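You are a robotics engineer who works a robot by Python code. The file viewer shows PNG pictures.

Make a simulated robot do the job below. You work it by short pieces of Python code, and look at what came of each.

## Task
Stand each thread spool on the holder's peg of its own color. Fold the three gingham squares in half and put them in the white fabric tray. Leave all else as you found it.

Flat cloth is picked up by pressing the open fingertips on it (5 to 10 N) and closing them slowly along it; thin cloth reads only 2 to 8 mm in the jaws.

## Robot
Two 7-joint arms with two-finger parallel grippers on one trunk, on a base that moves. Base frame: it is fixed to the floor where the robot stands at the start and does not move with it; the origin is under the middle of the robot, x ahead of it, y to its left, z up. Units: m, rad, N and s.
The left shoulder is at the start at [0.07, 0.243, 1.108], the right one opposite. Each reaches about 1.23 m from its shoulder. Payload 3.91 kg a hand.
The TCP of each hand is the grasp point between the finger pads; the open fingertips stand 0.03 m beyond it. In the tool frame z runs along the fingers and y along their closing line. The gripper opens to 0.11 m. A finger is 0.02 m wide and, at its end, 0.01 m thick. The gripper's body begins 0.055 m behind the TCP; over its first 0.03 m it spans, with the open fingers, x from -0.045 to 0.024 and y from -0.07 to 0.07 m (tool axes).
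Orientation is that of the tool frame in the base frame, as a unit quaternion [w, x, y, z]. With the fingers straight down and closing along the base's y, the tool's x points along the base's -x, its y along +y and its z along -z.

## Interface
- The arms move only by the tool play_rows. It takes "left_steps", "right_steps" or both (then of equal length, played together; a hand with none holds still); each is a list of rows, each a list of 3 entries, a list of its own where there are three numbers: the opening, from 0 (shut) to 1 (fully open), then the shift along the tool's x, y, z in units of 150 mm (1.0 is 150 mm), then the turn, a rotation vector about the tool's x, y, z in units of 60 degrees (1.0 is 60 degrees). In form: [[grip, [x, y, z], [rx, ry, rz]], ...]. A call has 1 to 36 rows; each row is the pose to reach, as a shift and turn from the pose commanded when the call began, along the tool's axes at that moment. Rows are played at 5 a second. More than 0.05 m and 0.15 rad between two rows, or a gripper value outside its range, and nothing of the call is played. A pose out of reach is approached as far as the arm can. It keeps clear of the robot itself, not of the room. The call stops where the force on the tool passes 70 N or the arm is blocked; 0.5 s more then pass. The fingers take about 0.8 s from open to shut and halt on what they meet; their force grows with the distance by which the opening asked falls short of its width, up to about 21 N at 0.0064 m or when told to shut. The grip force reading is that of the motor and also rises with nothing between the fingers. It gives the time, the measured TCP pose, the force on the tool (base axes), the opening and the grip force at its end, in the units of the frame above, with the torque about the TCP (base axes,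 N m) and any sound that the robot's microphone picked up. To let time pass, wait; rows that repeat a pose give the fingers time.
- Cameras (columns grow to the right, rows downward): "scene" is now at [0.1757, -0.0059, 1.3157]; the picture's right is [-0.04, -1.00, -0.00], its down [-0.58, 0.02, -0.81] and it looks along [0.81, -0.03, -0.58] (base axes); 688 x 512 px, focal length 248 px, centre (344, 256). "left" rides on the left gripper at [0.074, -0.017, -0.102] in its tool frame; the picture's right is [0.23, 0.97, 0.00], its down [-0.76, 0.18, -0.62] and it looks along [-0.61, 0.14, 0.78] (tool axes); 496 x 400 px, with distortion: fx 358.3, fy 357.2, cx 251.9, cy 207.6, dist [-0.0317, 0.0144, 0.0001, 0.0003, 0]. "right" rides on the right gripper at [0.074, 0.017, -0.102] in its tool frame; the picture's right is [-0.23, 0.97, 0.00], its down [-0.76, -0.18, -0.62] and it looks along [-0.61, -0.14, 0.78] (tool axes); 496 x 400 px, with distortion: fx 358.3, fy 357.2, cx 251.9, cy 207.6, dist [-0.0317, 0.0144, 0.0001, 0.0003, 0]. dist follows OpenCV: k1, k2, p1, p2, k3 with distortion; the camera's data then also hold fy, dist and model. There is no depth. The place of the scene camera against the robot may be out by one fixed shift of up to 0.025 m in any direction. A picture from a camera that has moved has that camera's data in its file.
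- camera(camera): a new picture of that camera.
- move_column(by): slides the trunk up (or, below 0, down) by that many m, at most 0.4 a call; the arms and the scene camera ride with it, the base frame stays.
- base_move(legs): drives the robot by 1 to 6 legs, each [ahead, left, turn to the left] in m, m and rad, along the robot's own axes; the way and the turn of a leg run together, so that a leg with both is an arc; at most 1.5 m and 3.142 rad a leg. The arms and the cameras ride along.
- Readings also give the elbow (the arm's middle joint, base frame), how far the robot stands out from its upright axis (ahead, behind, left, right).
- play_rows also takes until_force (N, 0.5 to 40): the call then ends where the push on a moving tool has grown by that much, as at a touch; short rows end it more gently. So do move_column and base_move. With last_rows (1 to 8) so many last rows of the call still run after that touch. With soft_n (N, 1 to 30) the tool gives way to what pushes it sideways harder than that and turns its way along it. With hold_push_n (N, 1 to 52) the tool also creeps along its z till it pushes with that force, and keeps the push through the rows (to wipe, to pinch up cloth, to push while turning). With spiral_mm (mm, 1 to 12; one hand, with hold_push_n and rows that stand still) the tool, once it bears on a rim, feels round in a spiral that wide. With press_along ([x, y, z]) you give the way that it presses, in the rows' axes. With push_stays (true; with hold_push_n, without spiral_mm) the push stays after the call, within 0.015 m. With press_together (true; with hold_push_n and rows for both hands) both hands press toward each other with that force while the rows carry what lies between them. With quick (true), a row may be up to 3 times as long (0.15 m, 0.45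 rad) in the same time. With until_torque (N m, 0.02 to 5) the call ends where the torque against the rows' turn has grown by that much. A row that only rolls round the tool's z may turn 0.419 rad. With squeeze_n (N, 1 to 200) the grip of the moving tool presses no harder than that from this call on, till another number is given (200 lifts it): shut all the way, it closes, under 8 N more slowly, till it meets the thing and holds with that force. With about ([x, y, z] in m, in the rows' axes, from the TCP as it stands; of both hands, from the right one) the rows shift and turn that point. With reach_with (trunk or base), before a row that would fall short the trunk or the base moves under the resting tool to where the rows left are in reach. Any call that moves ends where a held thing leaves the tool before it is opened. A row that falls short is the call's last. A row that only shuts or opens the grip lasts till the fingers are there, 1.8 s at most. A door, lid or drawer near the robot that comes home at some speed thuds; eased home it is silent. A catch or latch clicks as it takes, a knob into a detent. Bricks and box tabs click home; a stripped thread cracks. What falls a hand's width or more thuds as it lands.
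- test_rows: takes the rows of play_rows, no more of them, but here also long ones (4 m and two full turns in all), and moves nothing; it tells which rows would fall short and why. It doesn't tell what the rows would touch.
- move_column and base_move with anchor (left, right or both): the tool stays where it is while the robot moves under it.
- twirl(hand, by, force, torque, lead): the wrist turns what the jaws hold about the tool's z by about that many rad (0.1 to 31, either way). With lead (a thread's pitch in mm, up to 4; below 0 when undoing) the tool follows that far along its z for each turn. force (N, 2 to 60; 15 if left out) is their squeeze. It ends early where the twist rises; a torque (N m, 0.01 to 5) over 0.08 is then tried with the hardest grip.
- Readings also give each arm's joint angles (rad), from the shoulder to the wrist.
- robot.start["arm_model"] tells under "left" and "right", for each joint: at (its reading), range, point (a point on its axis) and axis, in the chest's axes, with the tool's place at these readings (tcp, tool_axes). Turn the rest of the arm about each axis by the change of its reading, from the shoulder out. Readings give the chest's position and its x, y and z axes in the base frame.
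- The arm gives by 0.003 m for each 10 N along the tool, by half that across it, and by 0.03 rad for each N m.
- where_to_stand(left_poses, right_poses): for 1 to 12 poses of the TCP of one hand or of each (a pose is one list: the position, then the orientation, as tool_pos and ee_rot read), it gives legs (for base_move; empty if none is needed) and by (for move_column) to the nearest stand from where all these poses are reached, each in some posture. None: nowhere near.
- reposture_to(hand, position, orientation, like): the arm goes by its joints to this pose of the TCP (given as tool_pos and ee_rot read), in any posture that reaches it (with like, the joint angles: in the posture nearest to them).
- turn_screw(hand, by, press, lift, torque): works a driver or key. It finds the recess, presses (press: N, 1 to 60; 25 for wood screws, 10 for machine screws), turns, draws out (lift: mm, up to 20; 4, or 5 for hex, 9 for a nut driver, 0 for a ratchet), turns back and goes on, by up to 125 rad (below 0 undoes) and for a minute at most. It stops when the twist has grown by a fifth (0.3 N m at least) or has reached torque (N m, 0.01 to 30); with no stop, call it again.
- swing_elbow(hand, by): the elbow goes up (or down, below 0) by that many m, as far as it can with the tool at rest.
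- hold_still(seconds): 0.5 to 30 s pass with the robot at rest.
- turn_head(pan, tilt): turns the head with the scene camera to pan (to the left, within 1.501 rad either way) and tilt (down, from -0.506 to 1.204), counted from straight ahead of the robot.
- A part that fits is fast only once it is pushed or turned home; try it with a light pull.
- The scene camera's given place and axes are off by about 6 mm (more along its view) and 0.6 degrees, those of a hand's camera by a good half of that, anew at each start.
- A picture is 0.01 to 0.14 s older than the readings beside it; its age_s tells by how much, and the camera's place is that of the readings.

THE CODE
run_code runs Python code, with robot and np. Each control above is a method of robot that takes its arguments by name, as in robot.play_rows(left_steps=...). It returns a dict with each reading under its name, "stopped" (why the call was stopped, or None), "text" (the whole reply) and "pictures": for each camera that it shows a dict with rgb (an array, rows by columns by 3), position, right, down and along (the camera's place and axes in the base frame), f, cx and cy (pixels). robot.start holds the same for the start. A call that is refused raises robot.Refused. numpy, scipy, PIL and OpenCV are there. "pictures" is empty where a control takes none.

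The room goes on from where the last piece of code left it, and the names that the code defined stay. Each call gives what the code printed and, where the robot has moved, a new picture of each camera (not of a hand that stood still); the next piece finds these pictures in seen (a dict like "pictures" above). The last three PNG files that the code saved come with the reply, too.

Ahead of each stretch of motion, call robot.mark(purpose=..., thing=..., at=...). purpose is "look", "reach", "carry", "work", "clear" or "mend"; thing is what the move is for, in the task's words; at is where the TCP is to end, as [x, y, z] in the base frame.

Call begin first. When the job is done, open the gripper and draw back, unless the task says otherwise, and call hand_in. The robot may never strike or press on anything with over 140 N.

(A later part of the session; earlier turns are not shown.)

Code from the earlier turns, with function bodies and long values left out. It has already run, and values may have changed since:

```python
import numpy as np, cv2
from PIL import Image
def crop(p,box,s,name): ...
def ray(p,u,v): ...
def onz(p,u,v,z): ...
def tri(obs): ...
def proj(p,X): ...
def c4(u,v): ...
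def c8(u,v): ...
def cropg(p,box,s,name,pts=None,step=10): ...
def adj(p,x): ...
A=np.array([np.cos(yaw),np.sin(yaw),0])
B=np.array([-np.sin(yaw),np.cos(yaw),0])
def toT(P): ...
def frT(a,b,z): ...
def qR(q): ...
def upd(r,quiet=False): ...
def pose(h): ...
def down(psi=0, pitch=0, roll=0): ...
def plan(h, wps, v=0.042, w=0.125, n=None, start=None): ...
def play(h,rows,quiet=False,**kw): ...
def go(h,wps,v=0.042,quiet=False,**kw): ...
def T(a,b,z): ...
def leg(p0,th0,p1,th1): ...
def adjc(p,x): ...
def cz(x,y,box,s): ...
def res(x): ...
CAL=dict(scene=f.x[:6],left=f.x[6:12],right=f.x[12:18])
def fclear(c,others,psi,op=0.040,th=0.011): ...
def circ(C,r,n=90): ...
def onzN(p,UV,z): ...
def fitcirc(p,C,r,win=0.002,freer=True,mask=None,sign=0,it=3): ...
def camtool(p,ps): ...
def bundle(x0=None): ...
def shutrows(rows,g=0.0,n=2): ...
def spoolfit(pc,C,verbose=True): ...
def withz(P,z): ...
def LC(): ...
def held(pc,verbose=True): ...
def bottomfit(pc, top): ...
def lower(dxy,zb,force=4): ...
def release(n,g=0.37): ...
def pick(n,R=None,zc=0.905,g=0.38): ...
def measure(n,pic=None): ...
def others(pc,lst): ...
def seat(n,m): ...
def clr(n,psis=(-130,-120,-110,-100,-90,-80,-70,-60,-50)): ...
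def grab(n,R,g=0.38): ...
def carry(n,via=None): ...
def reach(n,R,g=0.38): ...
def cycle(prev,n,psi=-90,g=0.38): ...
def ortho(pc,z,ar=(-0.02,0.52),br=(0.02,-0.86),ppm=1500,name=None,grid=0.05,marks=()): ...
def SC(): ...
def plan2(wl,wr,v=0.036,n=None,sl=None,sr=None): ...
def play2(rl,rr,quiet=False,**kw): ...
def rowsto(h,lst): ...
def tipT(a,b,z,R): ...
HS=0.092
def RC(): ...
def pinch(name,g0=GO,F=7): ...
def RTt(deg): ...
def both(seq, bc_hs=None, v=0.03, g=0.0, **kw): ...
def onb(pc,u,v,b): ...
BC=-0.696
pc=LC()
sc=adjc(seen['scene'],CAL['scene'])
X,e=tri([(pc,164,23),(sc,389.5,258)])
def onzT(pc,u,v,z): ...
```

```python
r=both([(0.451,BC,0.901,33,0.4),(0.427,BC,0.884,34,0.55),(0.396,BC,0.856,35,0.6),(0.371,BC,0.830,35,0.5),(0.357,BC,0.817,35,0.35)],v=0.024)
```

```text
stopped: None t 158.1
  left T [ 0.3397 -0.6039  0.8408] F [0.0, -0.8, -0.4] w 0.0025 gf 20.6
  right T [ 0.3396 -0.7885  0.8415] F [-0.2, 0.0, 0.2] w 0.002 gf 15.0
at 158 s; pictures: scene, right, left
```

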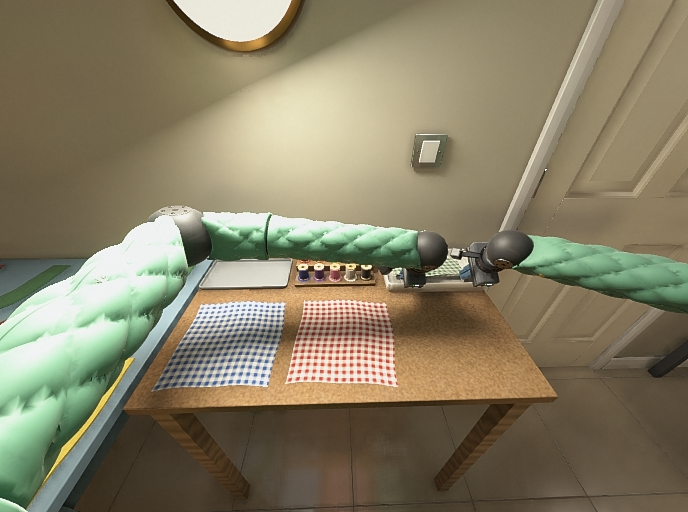

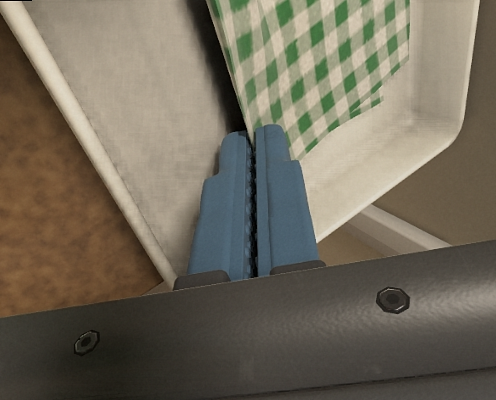

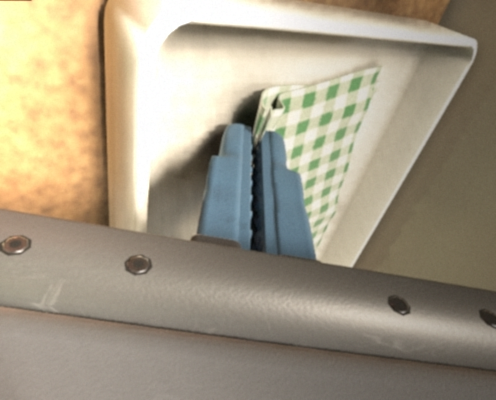

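```python
def letgo(name,g=0.17):
    p,R=pose('left');robot.mark(purpose='clear',thing=name,at=(p+R.apply([0,0,-0.075])).tolist())
    rows=[[g,[0,0,0],[0,0,0]]]+[[g,[0,0,-d/0.15],[0,0,0]] for d in (0.004,0.012,0.024,0.040,0.057,0.069,0.075)]
    return play2(rows,rows)
r=letgo('green gingham square')
def trayview(z=0.806):
    ortho(LC(),z,(0.29,0.51),(-0.53,-0.87),2600,'a.png',0.02);ortho(RC(),z,(0.29,0.51),(-0.53,-0.87),2600,'b.png',0.02)
trayview()
```

```text
stopped: None t 160.5
  left T [ 0.297  -0.603   0.9022] F [0.0, -0.4, -0.4] w 0.0185 gf 0.2
  right T [ 0.2975 -0.788   0.9032] F [-0.2, -0.1, -0.3] w 0.019 gf 0.0
at 160 s; pictures: scene, right, left, a.png, b.png
```

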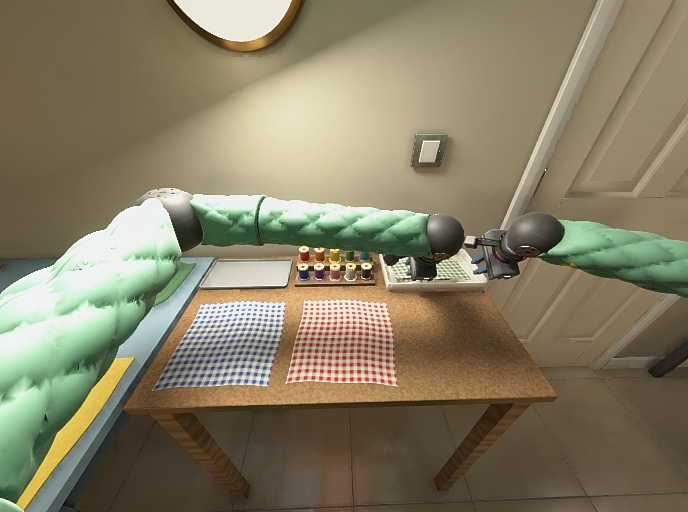

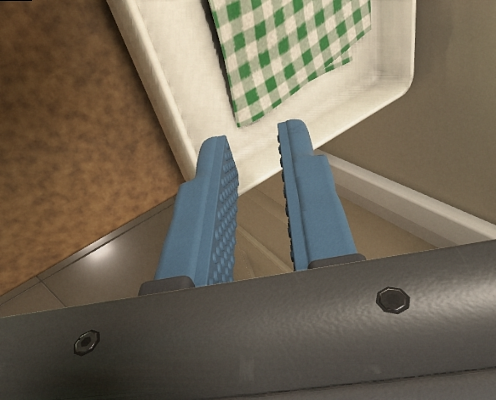

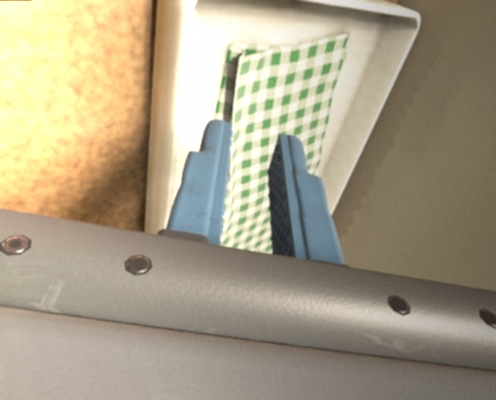

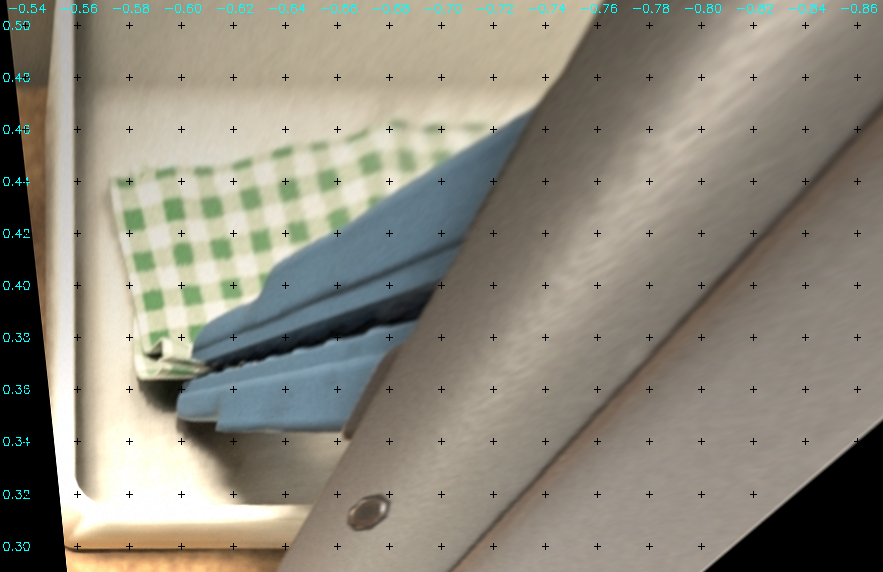

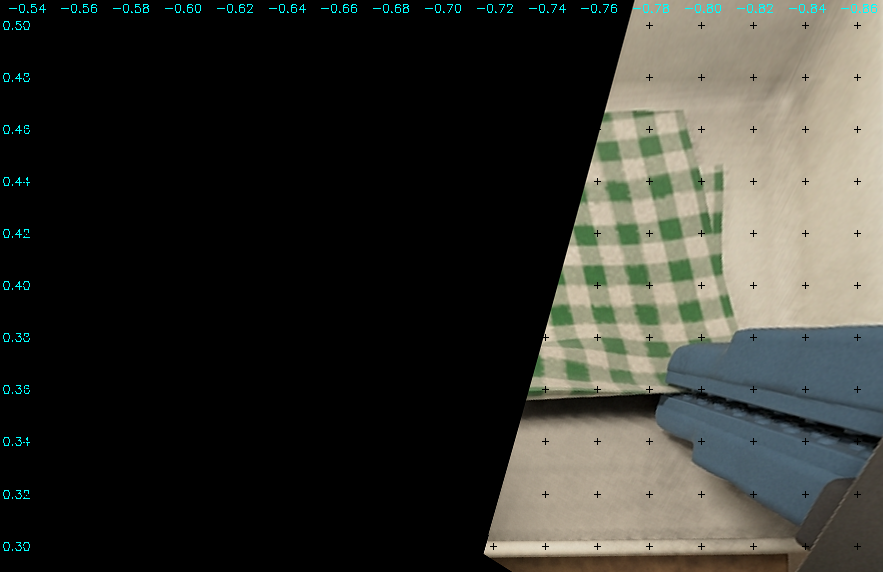

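```python
def cam(n): return adjc(robot.camera(camera=n)['pictures'][n],CAL[n])
def trayview(z=0.806):
    a=ortho(cam('left'),z,(0.29,0.51),(-0.53,-0.87),2600,'a.png',0.02);b=ortho(cam('right'),z,(0.29,0.51),(-0.53,-0.87),2600,'b.png',0.02)
trayview()
a=seen['left']['rgb'][10:160,190:370];b=seen['right']['rgb'][0:150,190:390]
Image.fromarray(cv2.resize(np.hstack([a,b]),None,fx=4,fy=4,interpolation=cv2.INTER_CUBIC)).save('c.png')
```

```text
at 160 s; pictures: a.png, b.png, c.png
```

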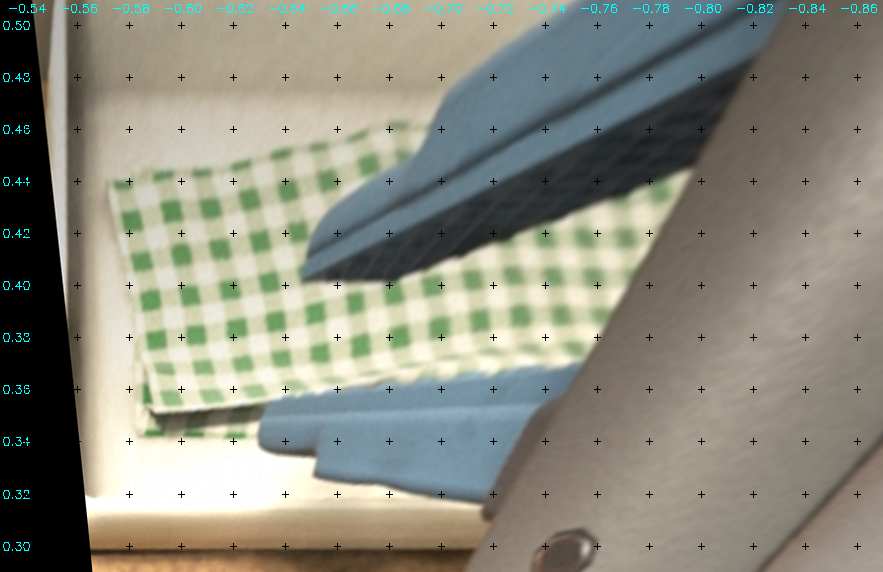

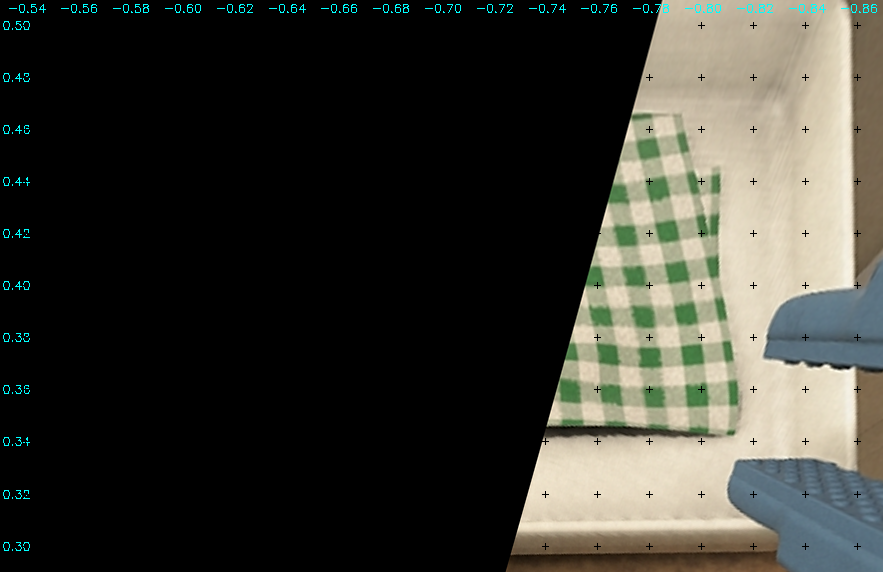

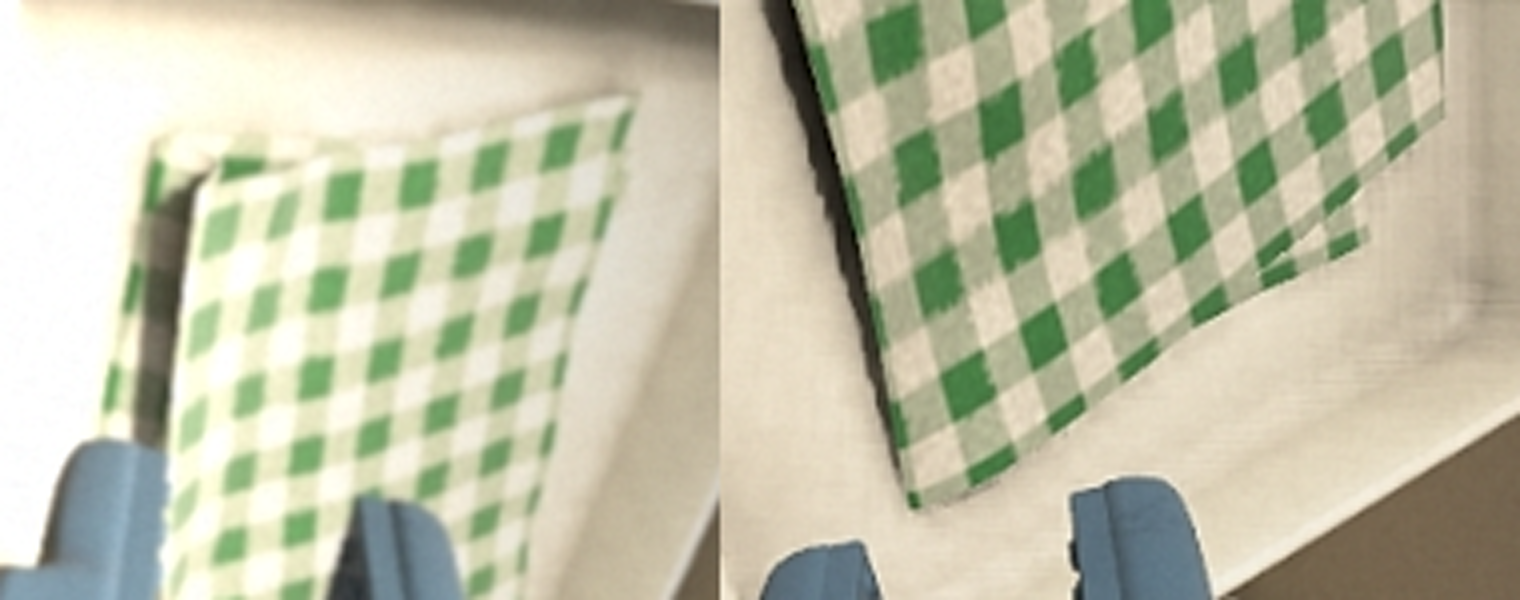

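```python
GO=0.29
def hover(name,cl,cr,psi):
    R=down(np.radians(psi));pl,_=pose('left');pr,_=pose('right')
    tl=T(*cl,0.858);tr=T(*cr,0.858);W=[]
    for p,t in ((pl,tl),(pr,tr)):
        u=withz(t-p,0);u/=np.linalg.norm(u)
        Rm=RTt(12)
        W.append([(withz(p*0.75+t*0.25,0.922)-0.03*A,Rm,GO,0.8),(withz(t-u*0.045,0.90),R,GO),(withz(t-u*0.006,0.874),R,GO,0.6),(t,R,GO,0.4)])
    rl,rr=plan2(*W);t=robot.test_rows(left_steps=rl,right_steps=rr)['text'];assert t.startswith('every'),t
    robot.mark(purpose='reach',thing=name,at=withz(tl,0.831).tolist())
    return play2(rl,rr)
def clothview(bc,z=0.801):
    mk=[toT(pose(h)[0])[:2] for h in ('left','right')]
    for c,n in (('left','a.png'),('right','b.png'),('scene','c.png')):
        ortho(cam(c),z,(0.0,0.31),(bc+0.15,bc-0.15),2400,n,0.02,mk)
r=hover('red gingham square',(0.158,-0.327),(0.148,-0.511),-93)
clothview(-0.42)
```

```text
stopped: None t 164.6
  left T [ 0.1569 -0.3285  0.8576] F [0.3, -0.6, 0.0] w 0.0316 gf 0.0
  right T [ 0.1496 -0.5103  0.856 ] F [-0.2, 0.0, 0.0] w 0.0316 gf 0.0
at 165 s; pictures: scene, right, left, a.png, b.png, c.png
```

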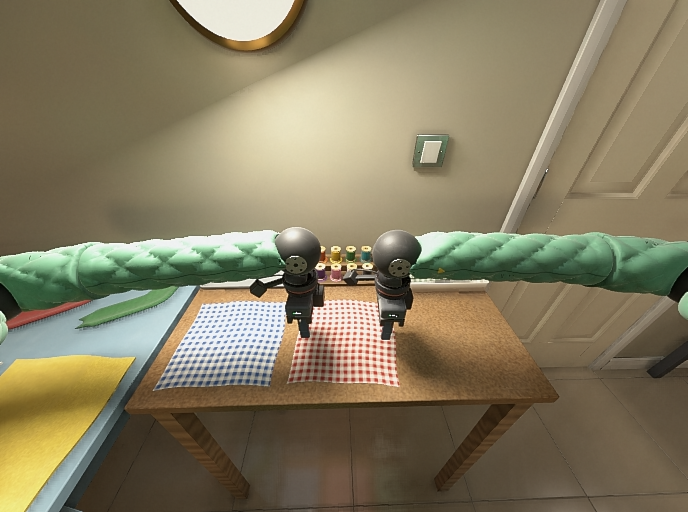

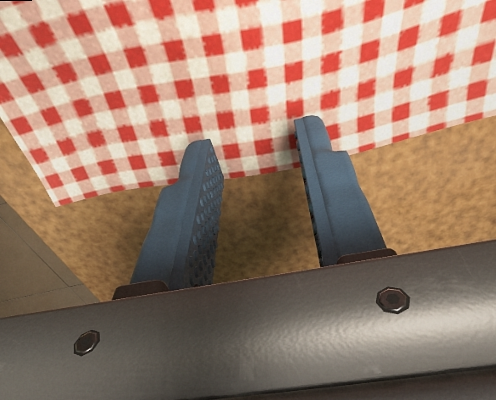

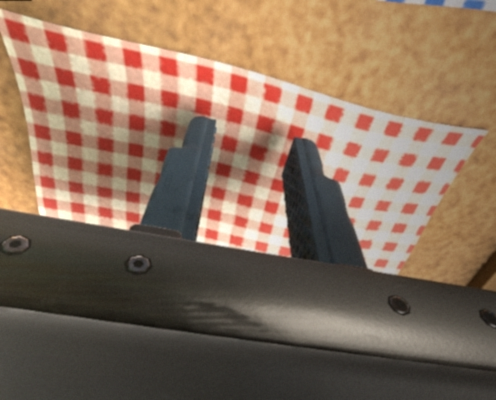

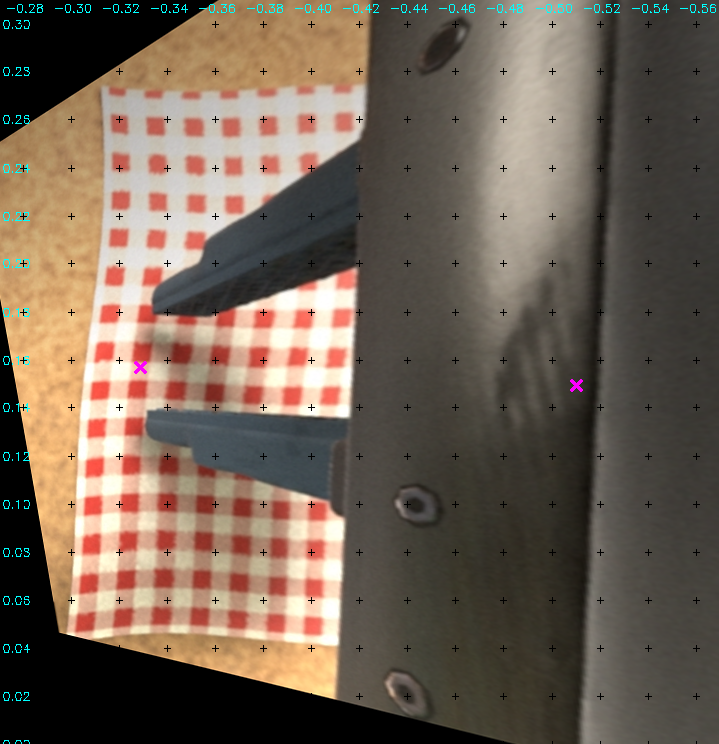

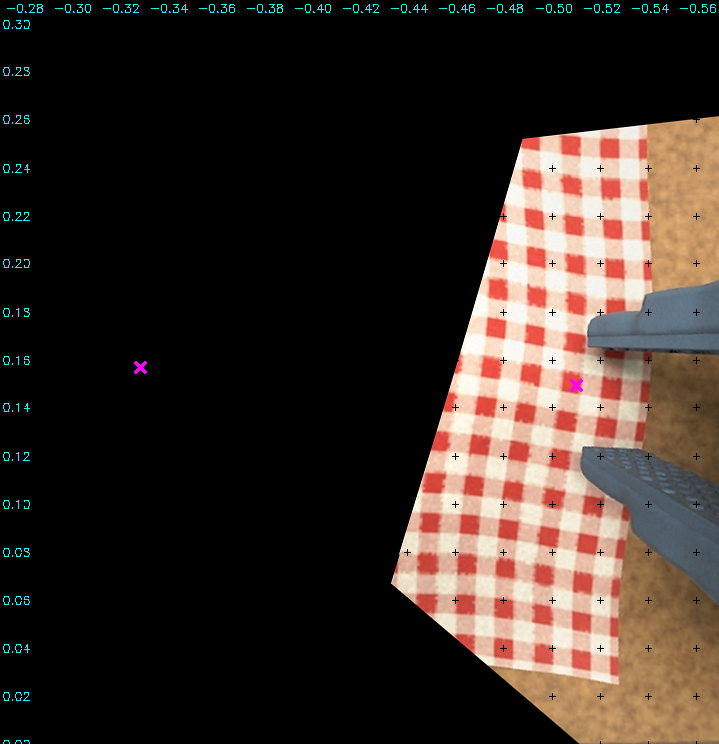

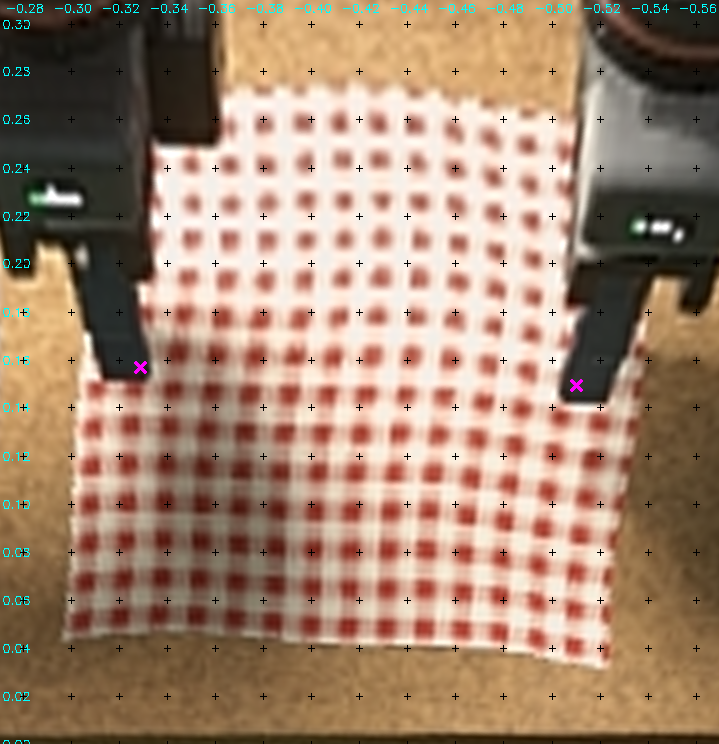

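```python
def down_pinch(name,cl,cr,psi,F=8):
    R=down(np.radians(psi))
    rl,rr=plan2([(T(*cl,0.8345),R,GO)],[(T(*cr,0.8345),R,GO)],v=0.012)
    r=play2(rl,rr,squeeze_n=200)
    robot.mark(purpose='work',thing=name,at=T(*cl,0.831).tolist())
    gs=[GO]*4+[0.23,0.17,0.11,0.0,0.0]
    for k in range(3):
        rows=[[float(g),[0,0,0],[0,0,0]] for g in gs]
        r=play2(rows,rows,hold_push_n=F);print(r.get('left_mean force'),r.get('right_mean force'))
        if r['stopped'] is None: break
        g0=max(r['left_gripper_width'],r['right_gripper_width'])/0.11
        gs=[g0]*2+[g for g in (0.23,0.17,0.11) if g<g0-0.04]+[0.0,0.0]
    return r
r=down_pinch('red gingham square',(0.160,-0.3285),(0.1488,-0.5125),-93)
clothview(-0.42)
```

```text
stopped: None t 165.8
  left T [ 0.16   -0.3289  0.8348] F [0.2, -0.5, -0.1] w 0.0316 gf 0.2
  right T [ 0.1482 -0.5135  0.8342] F [0.1, 0.2, 0.1] w 0.0316 gf 0.2
stopped: None t 173.2
  left T [ 0.1606 -0.3285  0.8312] F [-0.4, 0.1, 8.2] w 0.0025 gf 4.4
  right T [ 0.1483 -0.5131  0.8313] F [-1.0, 0.3, 8.5] w 0.0025 gf 2.7
[-0.27, 0.0, 7.62] [-0.79, 0.25, 7.63]
at 173 s; pictures: scene, right, left, a.png, b.png, c.png
```

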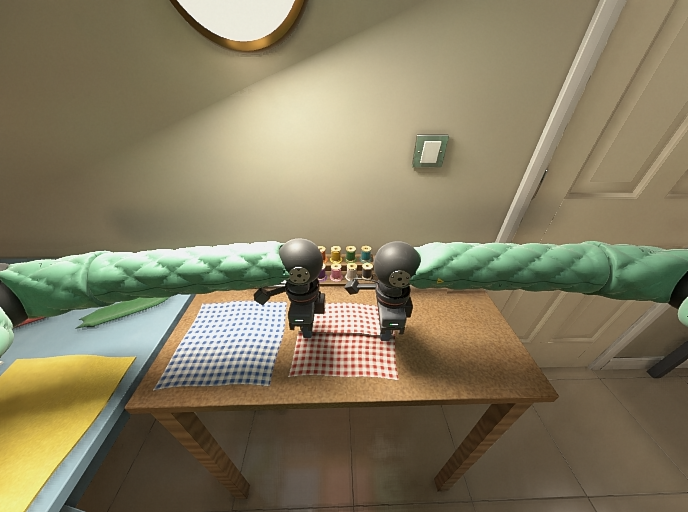

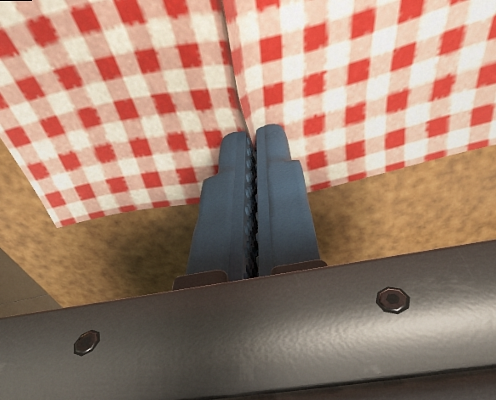

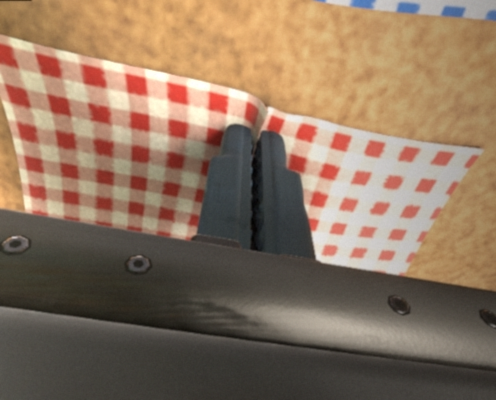

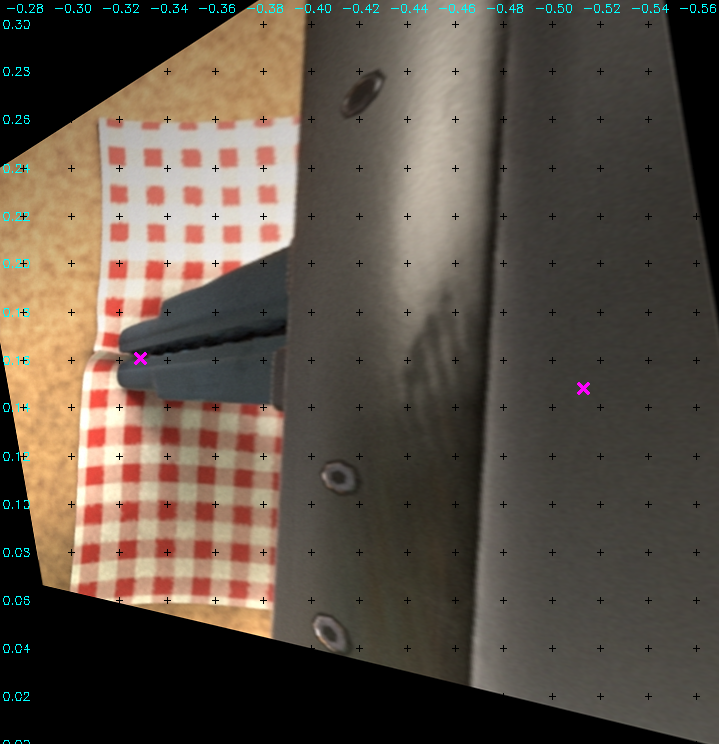

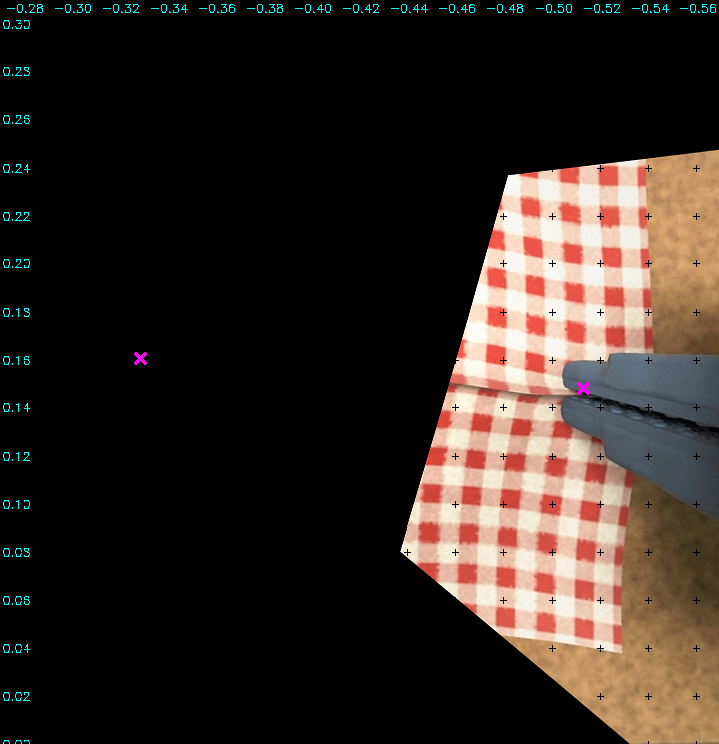

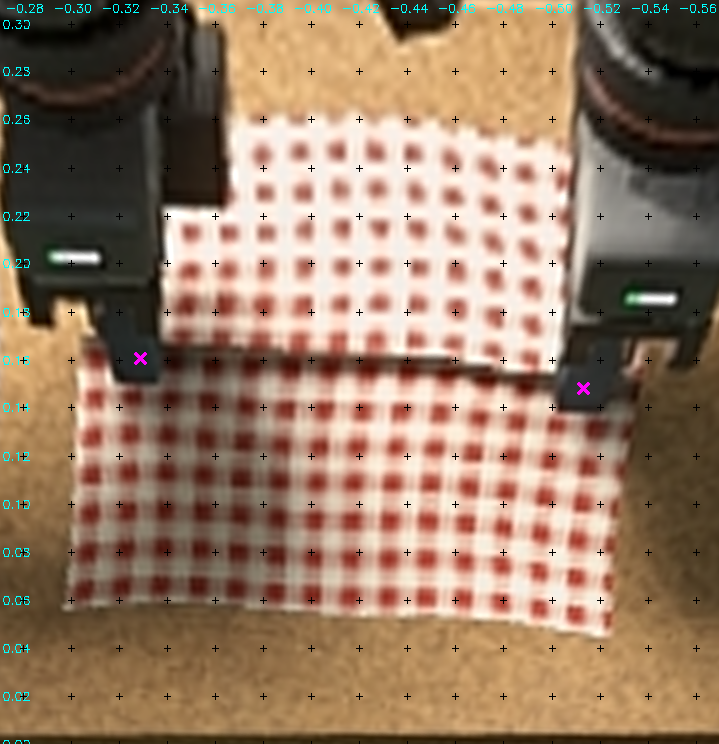

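```python
q=robot.camera(camera='left');print(q['text'][:900])
a=seen['left']['rgb'][70:190,190:320];b=seen['right']['rgb'][70:190,190:320]
Image.fromarray(cv2.resize(np.hstack([a,b]),None,fx=5,fy=5,interpolation=cv2.INTER_CUBIC)).save('c.png')
```

```text
taken
at 173 s; pictures: c.png
```

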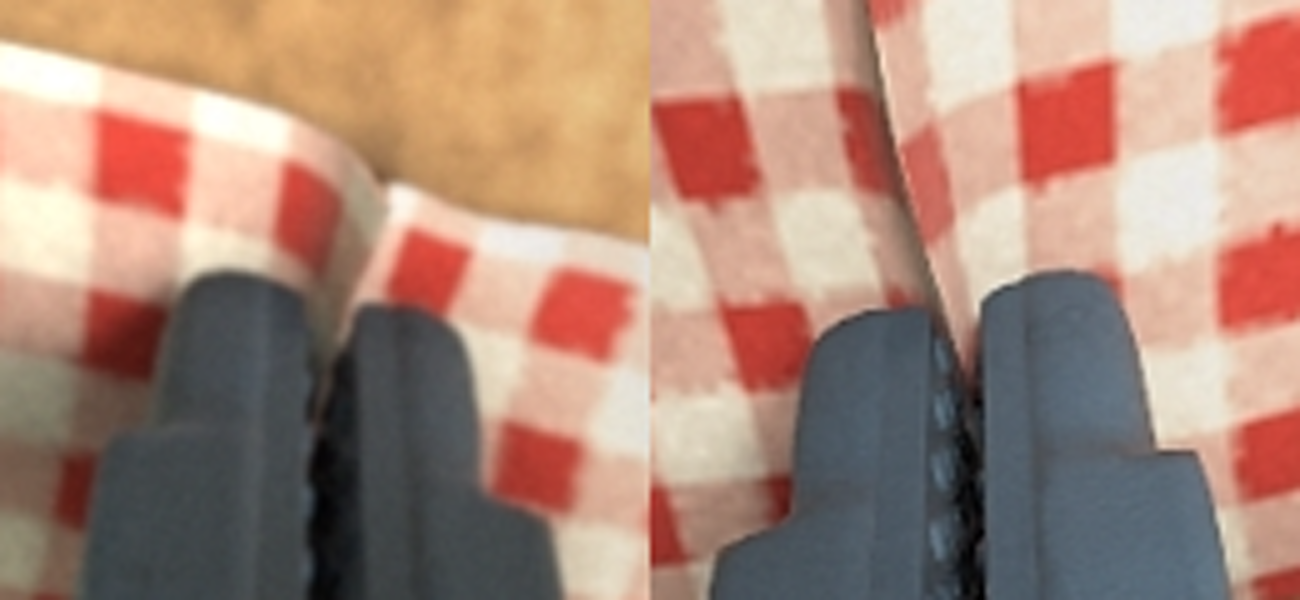

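```python
def lift(name,end):
    W=[]
    for h,s in (('left',1),('right',-1)):
        p,R=pose(h)
        W.append([(withz(p,0.86),R,0,0.4),(withz(p,0.935),R,0,0.6),(tipT(end[0],end[1]+s*HS,end[2],RTt(end[3])),RTt(end[3]),0,0.7)])
    rl,rr=plan2(*W,v=0.03);t=robot.test_rows(left_steps=rl,right_steps=rr)['text'];assert t.startswith('every'),t
    robot.mark(purpose='work',thing=name,at=W[0][-1][0].tolist())
    return play2(rl,rr)
r=lift('red gingham square',(0.18,-0.46,0.955,12))
```

```text
stopped: None t 176.8
  left T [ 0.1729 -0.3675  0.9807] F [0.0, -0.5, -0.1] w 0.0022 gf 4.1
  right T [ 0.1739 -0.5515  0.9814] F [-0.3, 0.1, 0.1] w 0.0022 gf 2.7
at 177 s; pictures: scene, right, left
```

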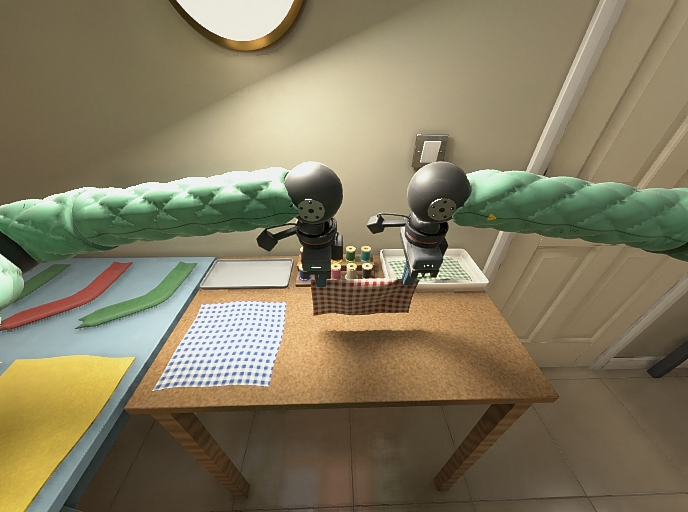

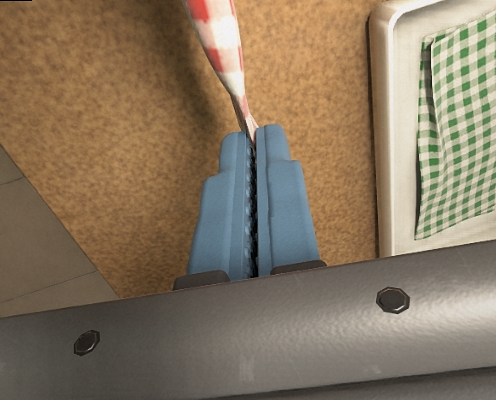

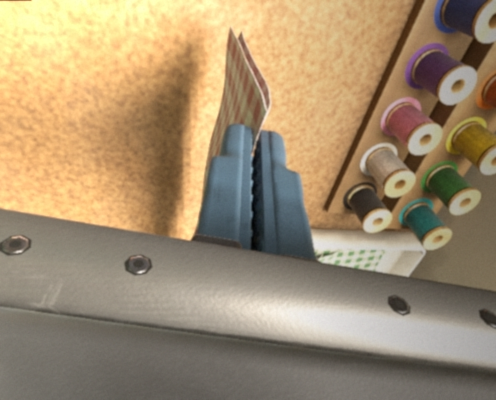

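```python
rc=cam('right');sc=cam('scene');pc=cam('left')
cropg(rc,(380,0,496,260),4,'a.png');cropg(sc,(375,240,495,300),9,'b.png')
ortho(rc,0.806,(0.29,0.51),(-0.53,-0.87),2600,'c.png',0.02)
X,e=tri([(pc,231,28),(sc,314,315)]);print(toT(X),e)
```

```text
[ 0.1821 -0.3453  0.8441] [np.float64(6.750253197909725e-05), np.float64(6.75025319792064e-05)]
at 178 s; pictures: a.png, b.png, c.png
```

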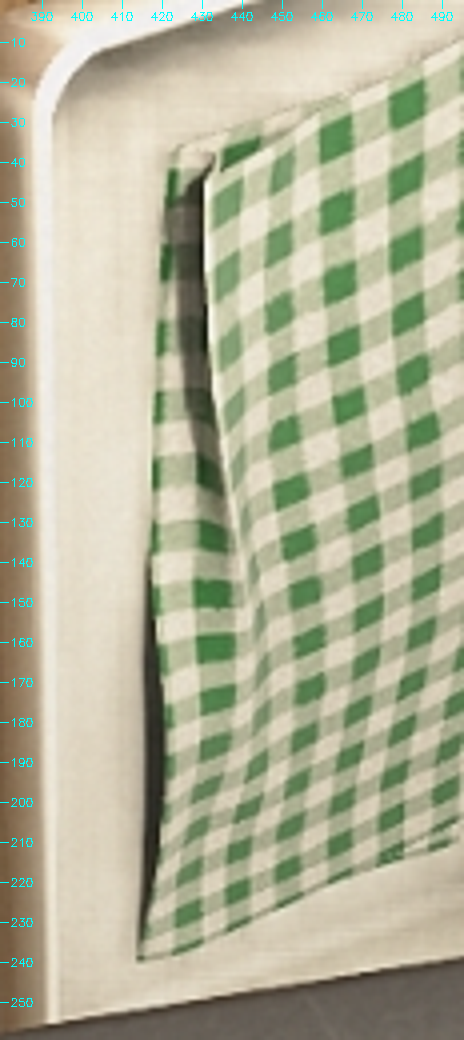

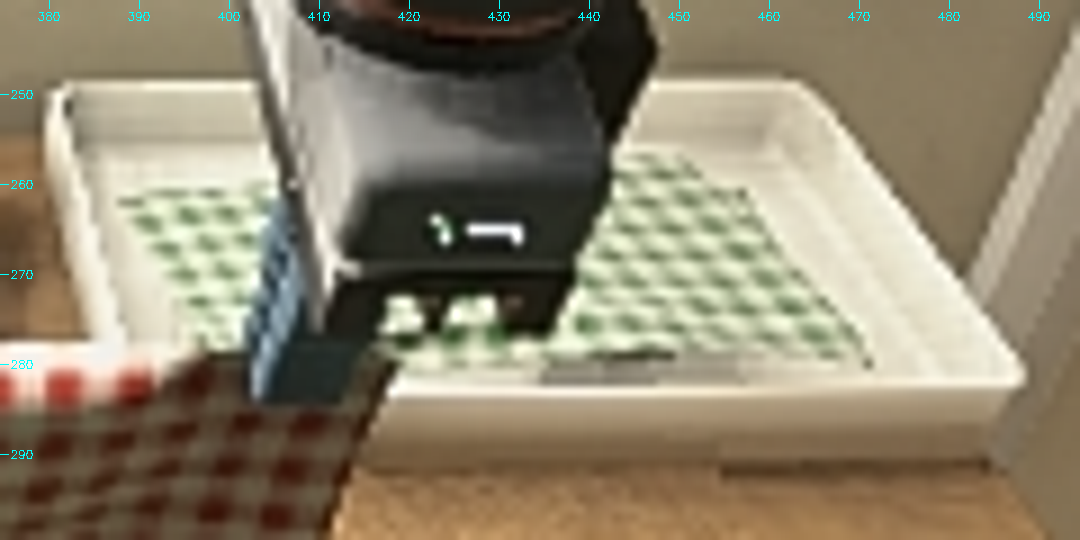

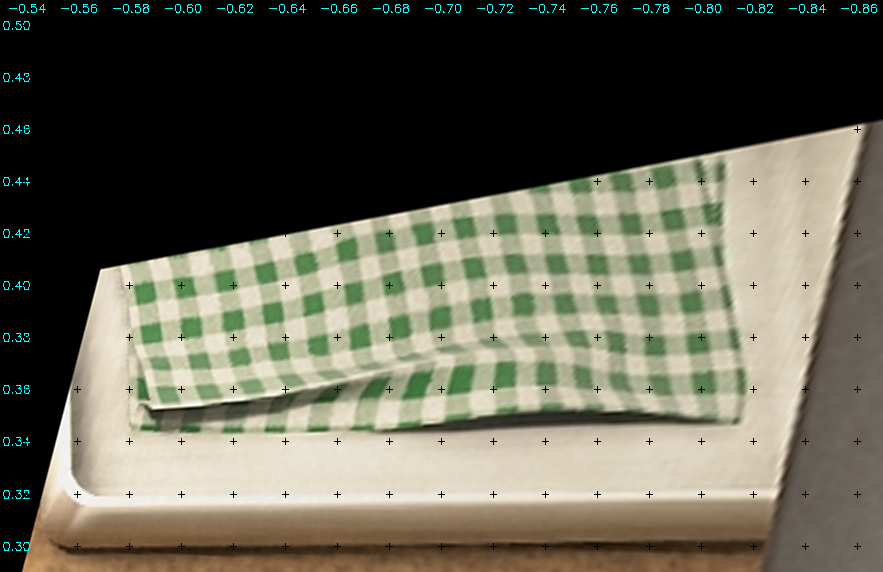

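```python
robot.mark(purpose='carry',thing='red gingham square',at=tipT(0.35,BC+HS,0.823,RTt(35)).tolist())
r=both([(0.225,-0.62,0.96,20,0.9),(0.33,-0.689,0.962,28,0.9),(0.425,BC,0.952,32,0.7),(0.453,BC,0.926,33,0.4)])
```

```text
stopped: None t 182.9
  left T [ 0.4365 -0.6046  0.9527] F [-0.4, -0.6, 0.0] w 0.0022 gf 4.0
  right T [ 0.4374 -0.787   0.9524] F [-0.3, -0.1, 0.1] w 0.0022 gf 2.5
at 183 s; pictures: scene, right, left
```

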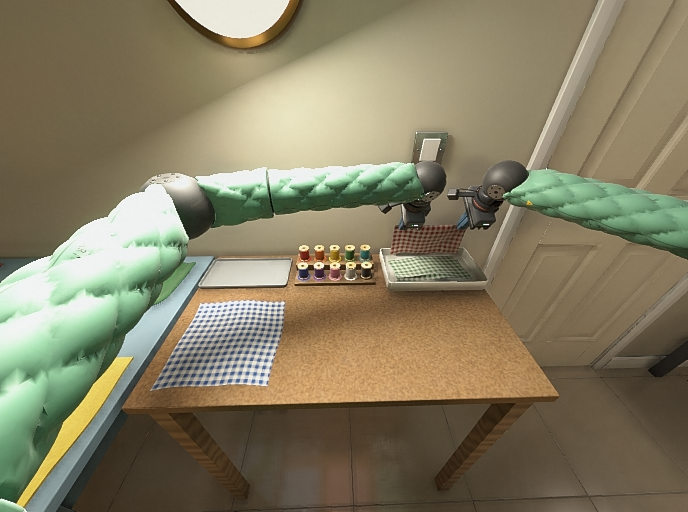

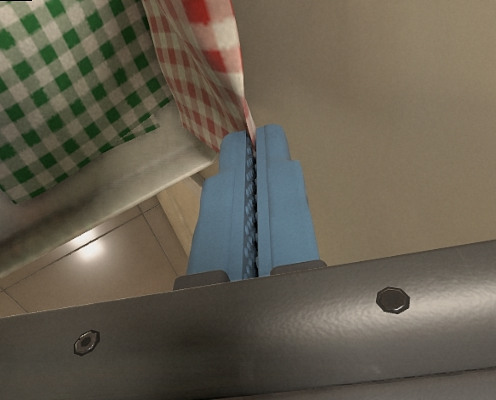

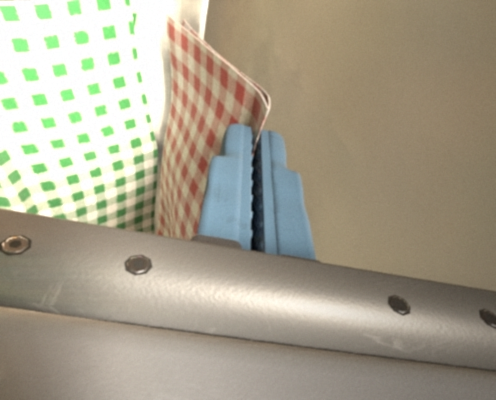

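```python
pc=cam('left');sc=cam('scene');rc=cam('right')
cropg(sc,(370,215,500,295),8,'a.png')
X,e=tri([(pc,167,17),(sc,390.5,254)]);print(toT(X),e)
print(onzT(pc,167,17,0.822),onzT(pc,184,19,0.822),onzT(rc,205,143,0.822))
for z in (0.805,0.808): print('green corners',onzT(rc,160,126,z),onzT(rc,172,99,z))
ortho(rc,0.806,(0.29,0.51),(-0.68,-0.87),3000,'c.png',0.02);
```

```text
[ 0.4567 -0.5814  0.8196] [np.float64(0.0006929425911652722), np.float64(0.0006929425911651699)]
[ 0.4557 -0.5802  0.822 ] [ 0.4663 -0.5803  0.822 ] [ 0.4658 -0.8267  0.822 ]
green corners [ 0.4442 -0.8081  0.805 ] [ 0.4592 -0.7943  0.805 ]
green corners [ 0.4436 -0.807   0.808 ] [ 0.4584 -0.7933  0.808 ]
at 183 s; pictures: a.png, c.png
```

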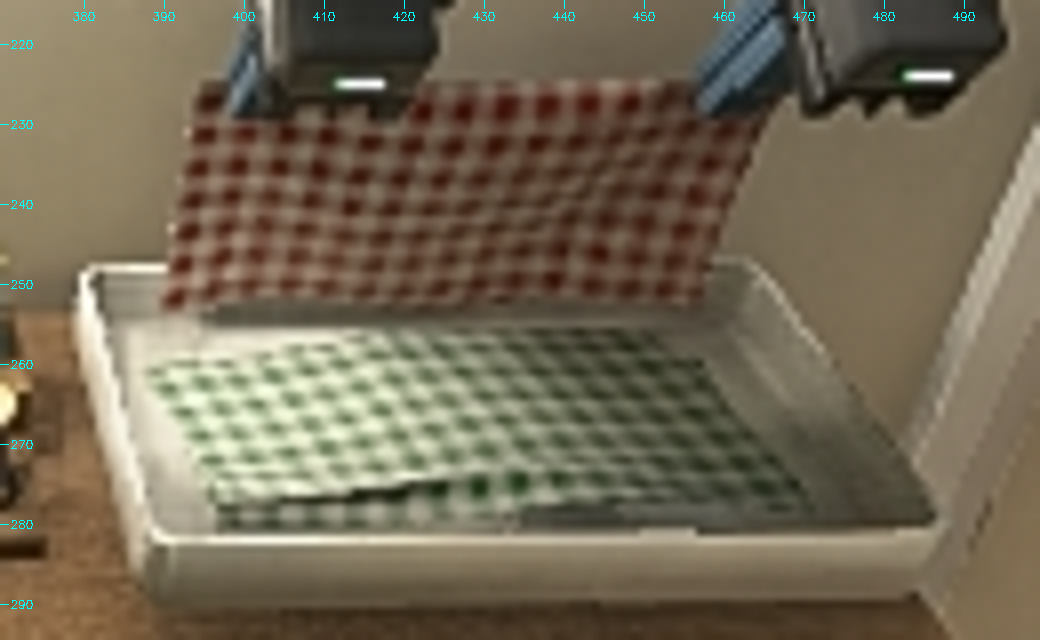

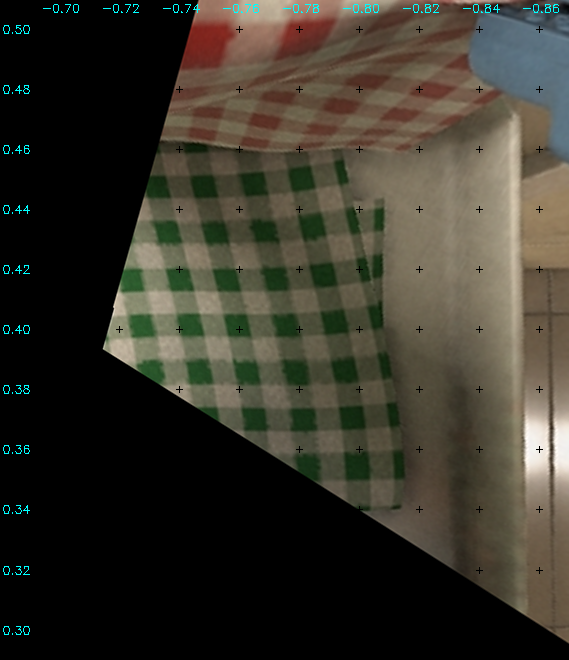

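```python
r=both([(0.452,BC,0.913,33,0.4),(0.428,BC,0.895,34,0.55),(0.394,BC,0.864,35,0.6),(0.367,BC,0.837,35,0.5),(0.351,BC,0.824,35,0.35)],v=0.024)
trayview(0.81)
```

```text
stopped: None t 186.5
  left T [ 0.3336 -0.6043  0.8487] F [0.2, -0.4, 0.1] w 0.0022 gf 3.3
  right T [ 0.3338 -0.7886  0.8478] F [-0.3, -0.1, 0.0] w 0.0022 gf 3.1
at 187 s; pictures: scene, right, left, a.png, b.png
```

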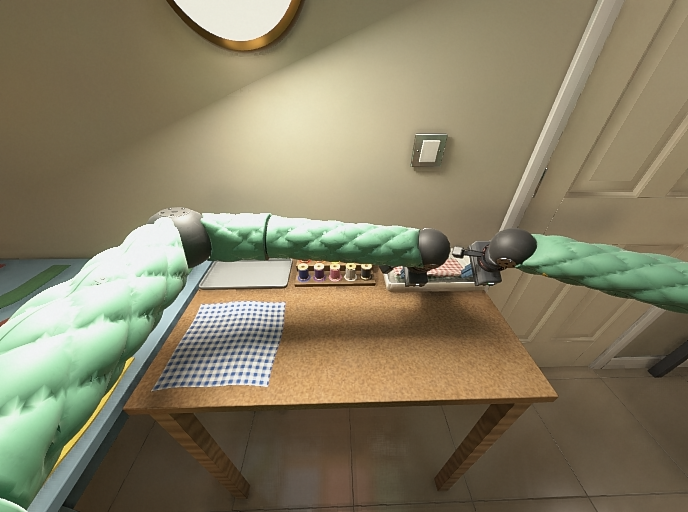

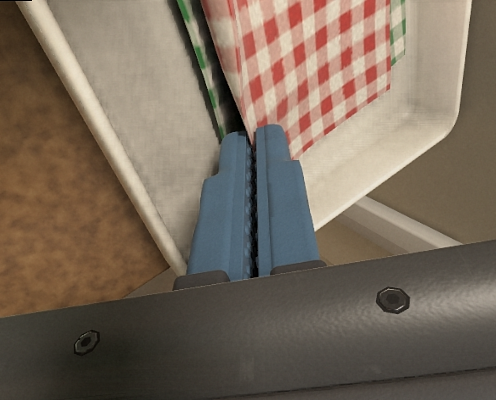

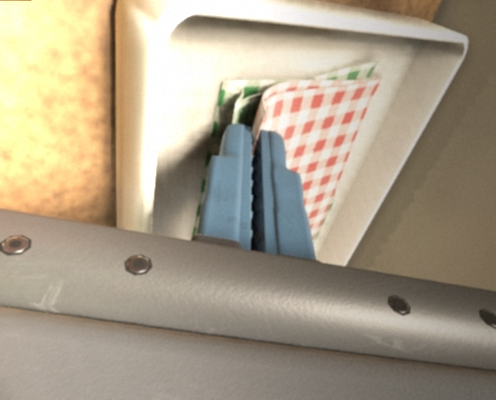

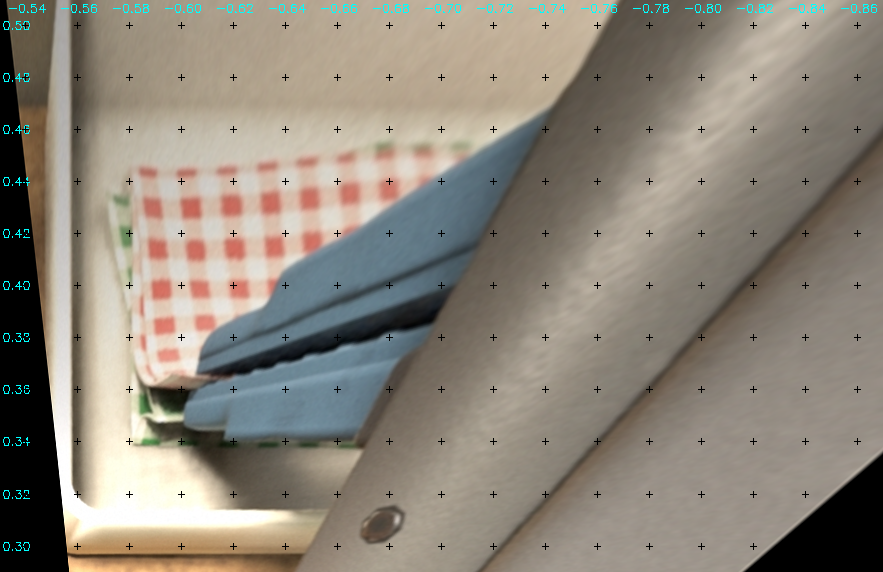

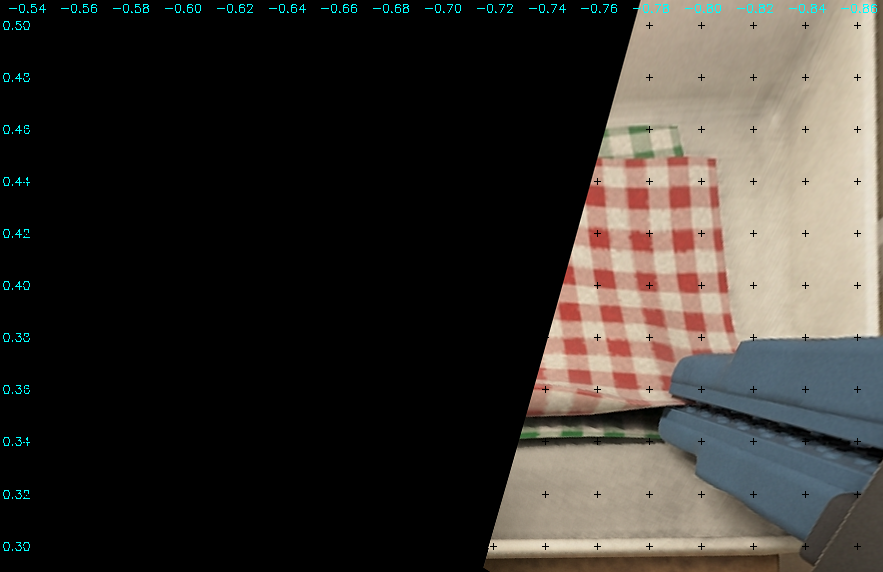

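```python
r=letgo('red gingham square')
l_red,r_red=cam('left'),cam('right')
a=l_red['rgb'][0:200,170:390];b=r_red['rgb'][0:200,180:420]
Image.fromarray(cv2.resize(np.hstack([a,b]),None,fx=3,fy=3,interpolation=cv2.INTER_CUBIC)).save('c.png')
if r['stopped'] is None:
    r=hover('blue gingham square',(0.153,-0.057),(0.156,-0.241),-89)
    mk=[toT(pose(h)[0])[:2] for h in ('left','right')]
    for c,n in (('left','a.png'),('right','b.png')): ortho(cam(c),0.801,(0.0,0.31),(0.0,-0.30),2400,n,0.02,mk)
```

```text
stopped: None t 189.0
  left T [ 0.2905 -0.604   0.9103] F [0.2, -0.3, -0.2] w 0.0182 gf 0.1
  right T [ 0.291  -0.7877  0.9093] F [-0.3, 0.0, 0.0] w 0.0193 gf 0.1
stopped: None t 194.2
  left T [ 0.1532 -0.057   0.8556] F [0.1, -0.2, -0.3] w 0.0322 gf 0.1
  right T [ 0.1553 -0.2424  0.8551] F [-0.4, 0.2, 0.2] w 0.0311 gf 0.0
at 194 s; pictures: scene, right, left, c.png, a.png, b.png
```

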